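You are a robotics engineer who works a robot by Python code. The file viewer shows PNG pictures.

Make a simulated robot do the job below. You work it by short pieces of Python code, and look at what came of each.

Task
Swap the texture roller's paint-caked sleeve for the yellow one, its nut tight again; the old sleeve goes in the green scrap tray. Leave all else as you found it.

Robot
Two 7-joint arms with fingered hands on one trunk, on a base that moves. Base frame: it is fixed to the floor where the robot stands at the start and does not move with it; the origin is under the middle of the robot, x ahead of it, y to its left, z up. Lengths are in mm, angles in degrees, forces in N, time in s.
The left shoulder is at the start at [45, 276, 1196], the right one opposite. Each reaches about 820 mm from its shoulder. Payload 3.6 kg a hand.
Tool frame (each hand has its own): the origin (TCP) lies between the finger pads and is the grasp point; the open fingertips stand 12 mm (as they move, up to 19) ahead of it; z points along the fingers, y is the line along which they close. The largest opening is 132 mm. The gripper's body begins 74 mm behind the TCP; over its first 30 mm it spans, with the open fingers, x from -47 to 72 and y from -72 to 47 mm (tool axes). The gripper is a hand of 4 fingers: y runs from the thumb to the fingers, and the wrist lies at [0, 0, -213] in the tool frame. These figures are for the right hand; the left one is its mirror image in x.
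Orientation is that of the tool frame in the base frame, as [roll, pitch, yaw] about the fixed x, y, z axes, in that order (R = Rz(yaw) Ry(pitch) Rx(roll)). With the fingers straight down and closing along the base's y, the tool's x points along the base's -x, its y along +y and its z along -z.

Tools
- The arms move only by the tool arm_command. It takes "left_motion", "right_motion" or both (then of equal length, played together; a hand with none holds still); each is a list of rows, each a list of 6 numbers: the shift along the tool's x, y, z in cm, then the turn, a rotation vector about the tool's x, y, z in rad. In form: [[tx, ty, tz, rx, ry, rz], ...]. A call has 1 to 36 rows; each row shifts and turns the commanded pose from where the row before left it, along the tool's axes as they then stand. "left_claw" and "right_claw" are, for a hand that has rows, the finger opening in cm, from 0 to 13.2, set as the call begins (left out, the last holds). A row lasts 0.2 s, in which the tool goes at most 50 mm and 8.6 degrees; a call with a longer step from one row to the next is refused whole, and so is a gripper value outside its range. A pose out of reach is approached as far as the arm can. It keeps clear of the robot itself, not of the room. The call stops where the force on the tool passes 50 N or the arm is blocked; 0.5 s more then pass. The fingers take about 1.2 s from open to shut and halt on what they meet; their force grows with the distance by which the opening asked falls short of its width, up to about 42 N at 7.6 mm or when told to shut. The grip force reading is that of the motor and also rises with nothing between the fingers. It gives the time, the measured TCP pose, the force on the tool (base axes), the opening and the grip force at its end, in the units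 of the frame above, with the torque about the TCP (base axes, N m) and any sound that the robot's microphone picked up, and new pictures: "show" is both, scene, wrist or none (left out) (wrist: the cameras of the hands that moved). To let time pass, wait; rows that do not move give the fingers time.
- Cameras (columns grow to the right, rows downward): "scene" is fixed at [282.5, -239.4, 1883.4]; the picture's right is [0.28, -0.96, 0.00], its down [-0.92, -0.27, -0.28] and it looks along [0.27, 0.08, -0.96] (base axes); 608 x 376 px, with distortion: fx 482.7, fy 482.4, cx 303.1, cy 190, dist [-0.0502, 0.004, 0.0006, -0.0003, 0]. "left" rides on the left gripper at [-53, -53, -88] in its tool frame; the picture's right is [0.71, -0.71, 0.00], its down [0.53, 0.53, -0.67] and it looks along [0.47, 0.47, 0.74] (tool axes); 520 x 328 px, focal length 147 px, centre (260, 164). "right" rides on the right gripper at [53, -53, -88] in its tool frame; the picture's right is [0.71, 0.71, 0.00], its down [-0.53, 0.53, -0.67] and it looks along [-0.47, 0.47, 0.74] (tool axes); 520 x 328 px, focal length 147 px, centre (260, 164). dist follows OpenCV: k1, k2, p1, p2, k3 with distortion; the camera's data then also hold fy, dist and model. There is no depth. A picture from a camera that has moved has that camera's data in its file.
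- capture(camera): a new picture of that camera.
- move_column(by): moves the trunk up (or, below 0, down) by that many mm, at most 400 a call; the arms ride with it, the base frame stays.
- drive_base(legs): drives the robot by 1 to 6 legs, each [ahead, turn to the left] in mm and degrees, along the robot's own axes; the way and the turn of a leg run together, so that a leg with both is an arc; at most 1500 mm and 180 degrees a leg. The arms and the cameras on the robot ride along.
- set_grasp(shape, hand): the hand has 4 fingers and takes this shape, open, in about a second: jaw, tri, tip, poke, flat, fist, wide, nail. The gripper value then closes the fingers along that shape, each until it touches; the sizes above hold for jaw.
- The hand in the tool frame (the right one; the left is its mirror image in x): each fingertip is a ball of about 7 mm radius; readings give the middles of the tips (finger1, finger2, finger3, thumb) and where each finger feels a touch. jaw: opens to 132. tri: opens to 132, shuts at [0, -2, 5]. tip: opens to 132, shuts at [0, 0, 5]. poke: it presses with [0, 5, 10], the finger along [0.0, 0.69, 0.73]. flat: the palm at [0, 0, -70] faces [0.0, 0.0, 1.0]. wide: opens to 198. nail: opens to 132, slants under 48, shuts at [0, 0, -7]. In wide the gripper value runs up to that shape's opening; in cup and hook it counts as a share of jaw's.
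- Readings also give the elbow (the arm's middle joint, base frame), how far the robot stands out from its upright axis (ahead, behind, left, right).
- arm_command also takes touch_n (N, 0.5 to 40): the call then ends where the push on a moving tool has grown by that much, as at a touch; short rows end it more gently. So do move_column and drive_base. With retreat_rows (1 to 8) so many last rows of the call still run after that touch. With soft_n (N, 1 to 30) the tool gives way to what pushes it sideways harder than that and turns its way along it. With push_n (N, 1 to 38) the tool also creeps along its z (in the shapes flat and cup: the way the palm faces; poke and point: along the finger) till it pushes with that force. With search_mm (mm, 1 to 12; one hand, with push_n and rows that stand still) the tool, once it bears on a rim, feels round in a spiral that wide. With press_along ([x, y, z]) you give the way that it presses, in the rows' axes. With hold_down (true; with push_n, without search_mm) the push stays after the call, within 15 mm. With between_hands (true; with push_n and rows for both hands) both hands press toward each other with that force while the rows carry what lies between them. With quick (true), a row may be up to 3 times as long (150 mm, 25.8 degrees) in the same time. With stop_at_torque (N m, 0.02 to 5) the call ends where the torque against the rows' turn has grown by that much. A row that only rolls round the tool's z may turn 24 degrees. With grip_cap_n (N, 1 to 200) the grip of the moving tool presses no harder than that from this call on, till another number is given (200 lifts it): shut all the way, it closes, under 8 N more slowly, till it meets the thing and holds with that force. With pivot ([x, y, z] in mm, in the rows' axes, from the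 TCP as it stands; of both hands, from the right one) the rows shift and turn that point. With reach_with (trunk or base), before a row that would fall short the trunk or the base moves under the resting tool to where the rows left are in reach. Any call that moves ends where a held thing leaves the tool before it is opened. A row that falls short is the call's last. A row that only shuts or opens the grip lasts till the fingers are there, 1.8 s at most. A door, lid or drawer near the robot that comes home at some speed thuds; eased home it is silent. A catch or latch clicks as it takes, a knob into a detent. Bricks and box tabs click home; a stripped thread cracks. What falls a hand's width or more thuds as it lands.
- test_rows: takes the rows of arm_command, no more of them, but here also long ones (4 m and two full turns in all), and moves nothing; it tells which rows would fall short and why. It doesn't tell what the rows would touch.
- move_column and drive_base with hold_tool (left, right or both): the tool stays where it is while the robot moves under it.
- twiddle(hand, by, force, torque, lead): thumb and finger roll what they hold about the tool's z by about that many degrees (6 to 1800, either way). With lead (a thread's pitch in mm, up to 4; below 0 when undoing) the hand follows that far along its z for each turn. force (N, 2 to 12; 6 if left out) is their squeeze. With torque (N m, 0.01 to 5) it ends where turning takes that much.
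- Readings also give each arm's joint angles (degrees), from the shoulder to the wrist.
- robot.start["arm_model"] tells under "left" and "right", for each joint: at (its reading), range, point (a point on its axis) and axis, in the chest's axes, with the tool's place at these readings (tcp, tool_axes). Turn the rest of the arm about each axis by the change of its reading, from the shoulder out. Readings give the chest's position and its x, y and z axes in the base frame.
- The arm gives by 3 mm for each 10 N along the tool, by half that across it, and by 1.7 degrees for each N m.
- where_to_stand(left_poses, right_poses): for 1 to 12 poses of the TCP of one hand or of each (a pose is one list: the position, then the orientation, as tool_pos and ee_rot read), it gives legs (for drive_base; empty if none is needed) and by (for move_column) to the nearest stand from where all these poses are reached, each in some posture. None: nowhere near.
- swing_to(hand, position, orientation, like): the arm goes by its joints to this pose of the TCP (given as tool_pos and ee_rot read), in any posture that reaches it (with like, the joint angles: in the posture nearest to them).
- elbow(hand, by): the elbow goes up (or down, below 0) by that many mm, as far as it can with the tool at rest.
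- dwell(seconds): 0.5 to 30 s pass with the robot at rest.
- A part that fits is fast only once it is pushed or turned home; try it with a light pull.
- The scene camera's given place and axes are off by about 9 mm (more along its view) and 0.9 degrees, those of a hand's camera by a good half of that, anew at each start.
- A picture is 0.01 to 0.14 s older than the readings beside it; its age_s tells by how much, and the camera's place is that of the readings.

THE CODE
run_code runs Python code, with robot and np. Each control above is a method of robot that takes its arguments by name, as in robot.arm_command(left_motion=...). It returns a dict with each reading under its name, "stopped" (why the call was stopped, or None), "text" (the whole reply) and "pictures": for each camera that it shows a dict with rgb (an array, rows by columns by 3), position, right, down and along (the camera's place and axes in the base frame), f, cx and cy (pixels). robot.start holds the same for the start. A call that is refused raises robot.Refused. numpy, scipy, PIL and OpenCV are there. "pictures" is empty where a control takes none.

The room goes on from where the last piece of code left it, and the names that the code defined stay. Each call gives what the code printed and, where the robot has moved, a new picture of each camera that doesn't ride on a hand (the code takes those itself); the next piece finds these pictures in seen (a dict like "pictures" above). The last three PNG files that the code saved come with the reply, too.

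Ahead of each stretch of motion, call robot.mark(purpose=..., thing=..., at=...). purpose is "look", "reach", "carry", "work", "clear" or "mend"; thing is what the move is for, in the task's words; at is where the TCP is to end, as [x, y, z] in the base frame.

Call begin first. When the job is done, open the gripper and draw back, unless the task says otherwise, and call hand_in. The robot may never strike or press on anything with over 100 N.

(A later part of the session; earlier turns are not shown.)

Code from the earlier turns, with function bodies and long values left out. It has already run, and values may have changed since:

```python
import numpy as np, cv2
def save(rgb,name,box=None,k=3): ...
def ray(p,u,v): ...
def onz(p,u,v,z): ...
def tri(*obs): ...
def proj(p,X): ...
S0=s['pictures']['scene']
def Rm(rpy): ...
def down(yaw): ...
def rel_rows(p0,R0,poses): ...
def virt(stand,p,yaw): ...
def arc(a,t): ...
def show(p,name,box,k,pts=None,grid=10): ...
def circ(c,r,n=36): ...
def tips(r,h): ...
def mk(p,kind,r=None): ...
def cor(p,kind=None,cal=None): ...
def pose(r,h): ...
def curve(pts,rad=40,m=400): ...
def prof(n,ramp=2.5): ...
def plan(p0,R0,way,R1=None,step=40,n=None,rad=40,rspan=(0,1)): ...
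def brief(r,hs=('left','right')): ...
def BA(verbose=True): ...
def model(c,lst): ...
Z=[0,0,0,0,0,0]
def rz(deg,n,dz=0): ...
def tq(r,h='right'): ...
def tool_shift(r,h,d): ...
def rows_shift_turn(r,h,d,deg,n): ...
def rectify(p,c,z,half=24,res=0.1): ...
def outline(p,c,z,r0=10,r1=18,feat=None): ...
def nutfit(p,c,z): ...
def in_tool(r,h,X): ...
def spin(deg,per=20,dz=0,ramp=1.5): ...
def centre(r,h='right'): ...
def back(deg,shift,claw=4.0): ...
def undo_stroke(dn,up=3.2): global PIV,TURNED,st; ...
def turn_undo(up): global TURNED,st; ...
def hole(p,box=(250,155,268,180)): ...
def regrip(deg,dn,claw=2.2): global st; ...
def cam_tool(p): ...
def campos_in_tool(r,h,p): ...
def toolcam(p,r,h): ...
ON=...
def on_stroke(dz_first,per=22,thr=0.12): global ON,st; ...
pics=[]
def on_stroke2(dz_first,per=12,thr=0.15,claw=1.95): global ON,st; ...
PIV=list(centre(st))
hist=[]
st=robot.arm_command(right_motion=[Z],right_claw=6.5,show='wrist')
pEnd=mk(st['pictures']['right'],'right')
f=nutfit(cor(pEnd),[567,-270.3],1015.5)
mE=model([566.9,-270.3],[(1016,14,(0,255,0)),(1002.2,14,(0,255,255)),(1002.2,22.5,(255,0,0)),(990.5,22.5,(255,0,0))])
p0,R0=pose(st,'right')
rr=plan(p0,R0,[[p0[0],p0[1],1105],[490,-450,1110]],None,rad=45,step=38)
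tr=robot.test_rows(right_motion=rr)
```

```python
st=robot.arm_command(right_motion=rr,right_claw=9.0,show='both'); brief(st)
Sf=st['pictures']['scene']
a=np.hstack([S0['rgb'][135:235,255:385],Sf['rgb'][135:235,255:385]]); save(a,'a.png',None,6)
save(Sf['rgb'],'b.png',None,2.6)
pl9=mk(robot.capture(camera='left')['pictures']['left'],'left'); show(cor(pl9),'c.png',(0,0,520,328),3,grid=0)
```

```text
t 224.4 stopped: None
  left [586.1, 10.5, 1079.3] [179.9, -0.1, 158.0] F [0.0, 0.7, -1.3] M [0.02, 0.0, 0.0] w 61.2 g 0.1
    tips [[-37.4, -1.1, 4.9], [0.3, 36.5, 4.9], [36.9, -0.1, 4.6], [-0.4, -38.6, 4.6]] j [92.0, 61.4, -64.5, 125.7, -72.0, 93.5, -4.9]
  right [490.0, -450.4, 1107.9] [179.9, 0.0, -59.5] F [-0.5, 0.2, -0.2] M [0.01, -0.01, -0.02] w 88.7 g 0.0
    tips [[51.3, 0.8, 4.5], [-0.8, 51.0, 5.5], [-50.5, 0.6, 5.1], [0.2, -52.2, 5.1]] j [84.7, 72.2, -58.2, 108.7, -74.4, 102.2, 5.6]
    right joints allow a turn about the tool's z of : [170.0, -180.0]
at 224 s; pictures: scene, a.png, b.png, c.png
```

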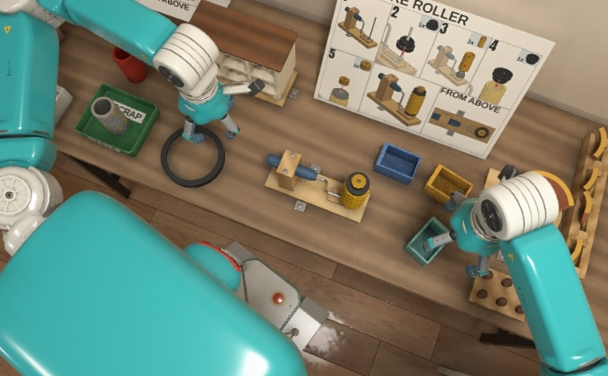

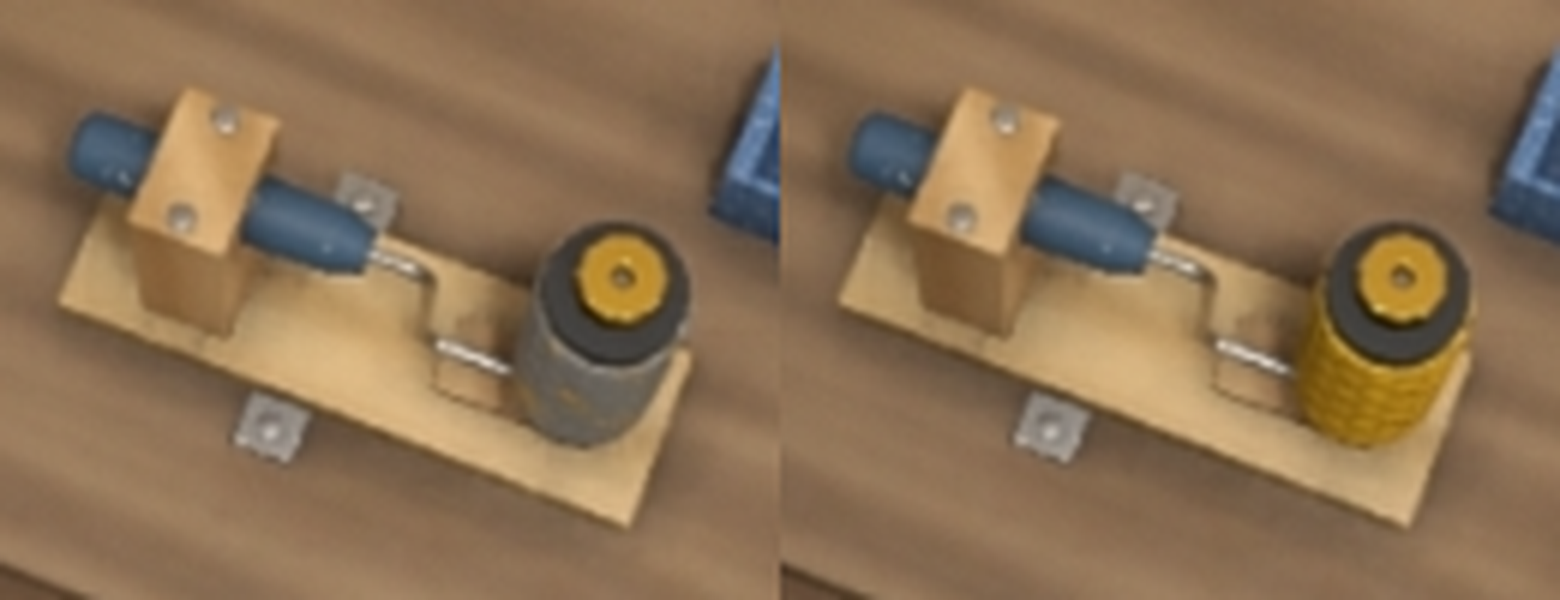

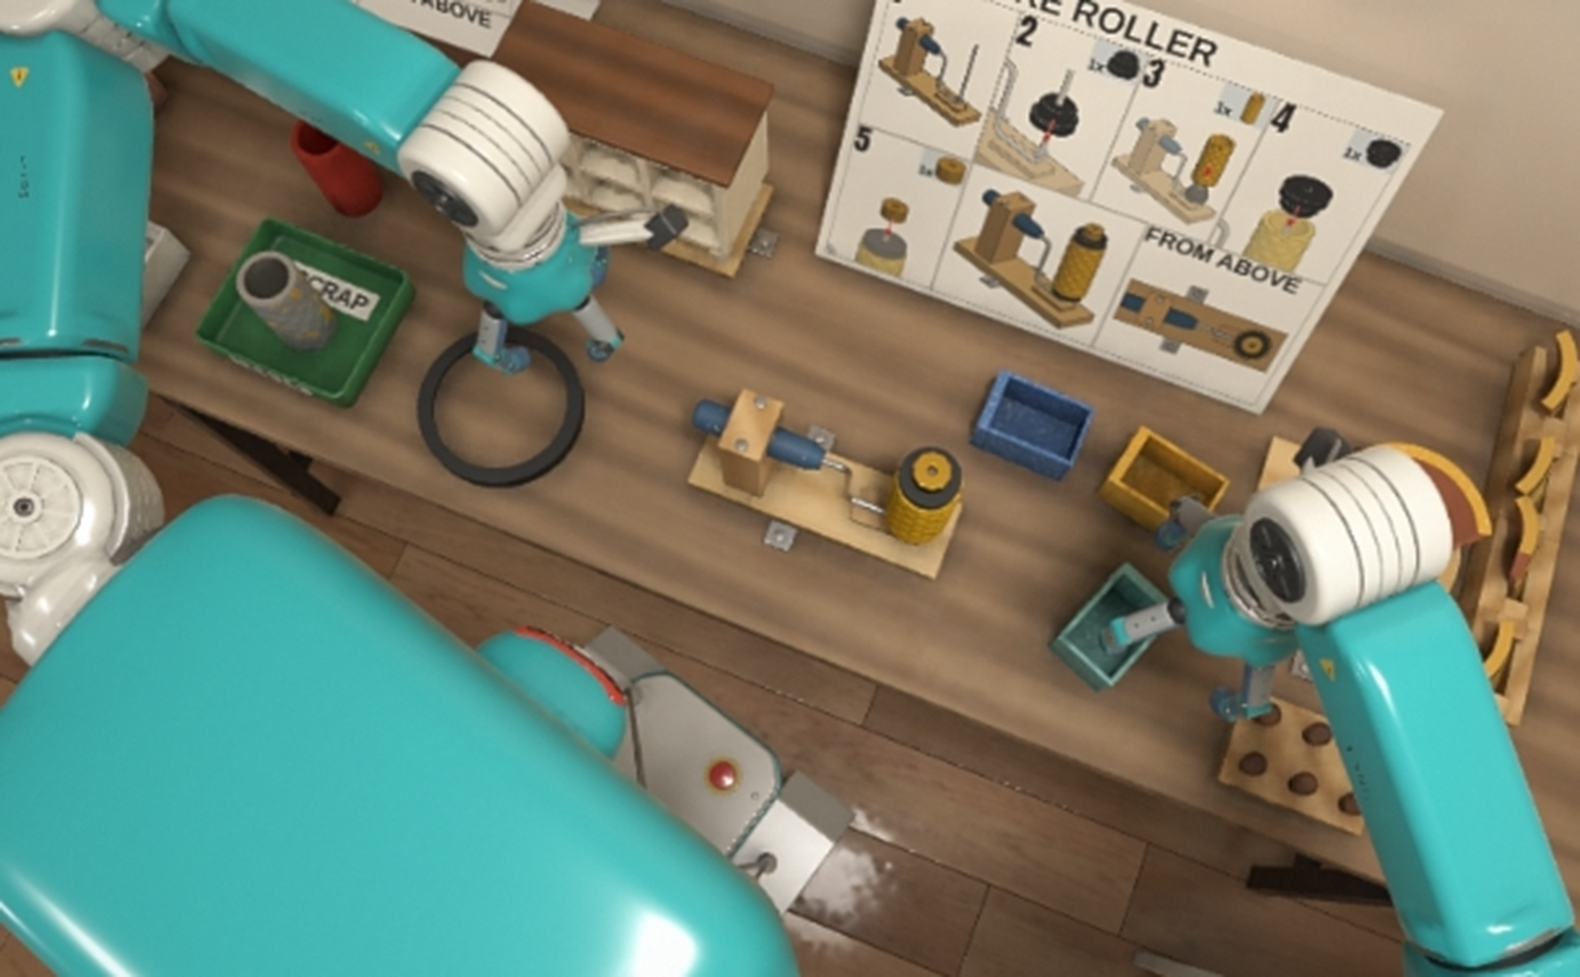

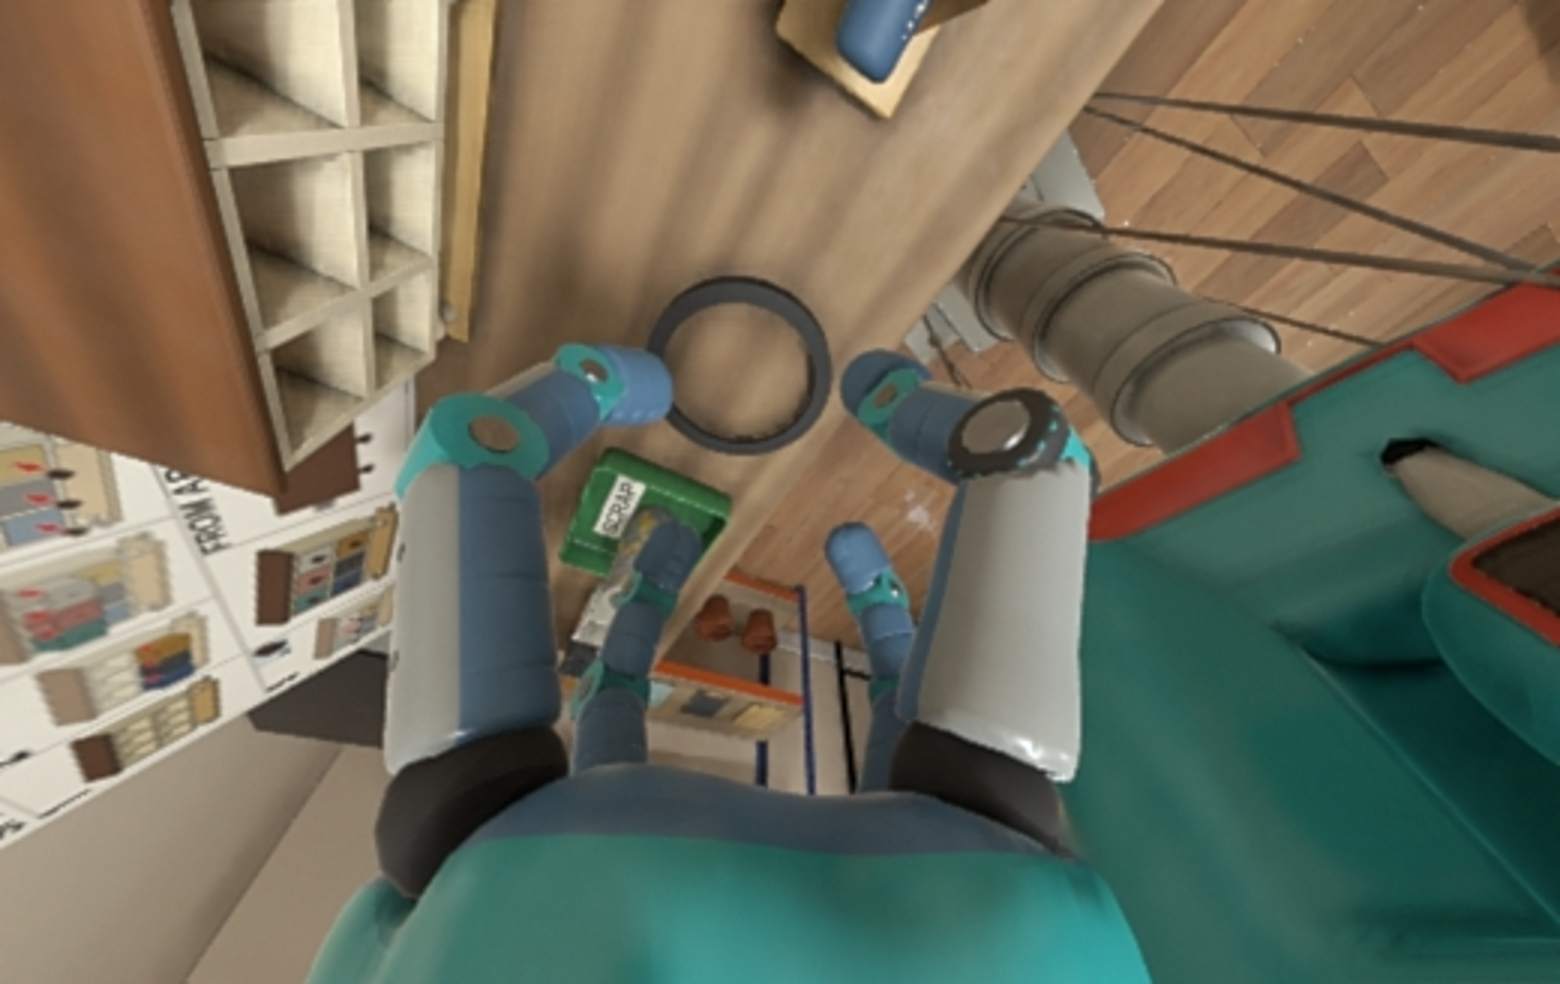

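Request:
hand_in()

```text
Handed in.
```

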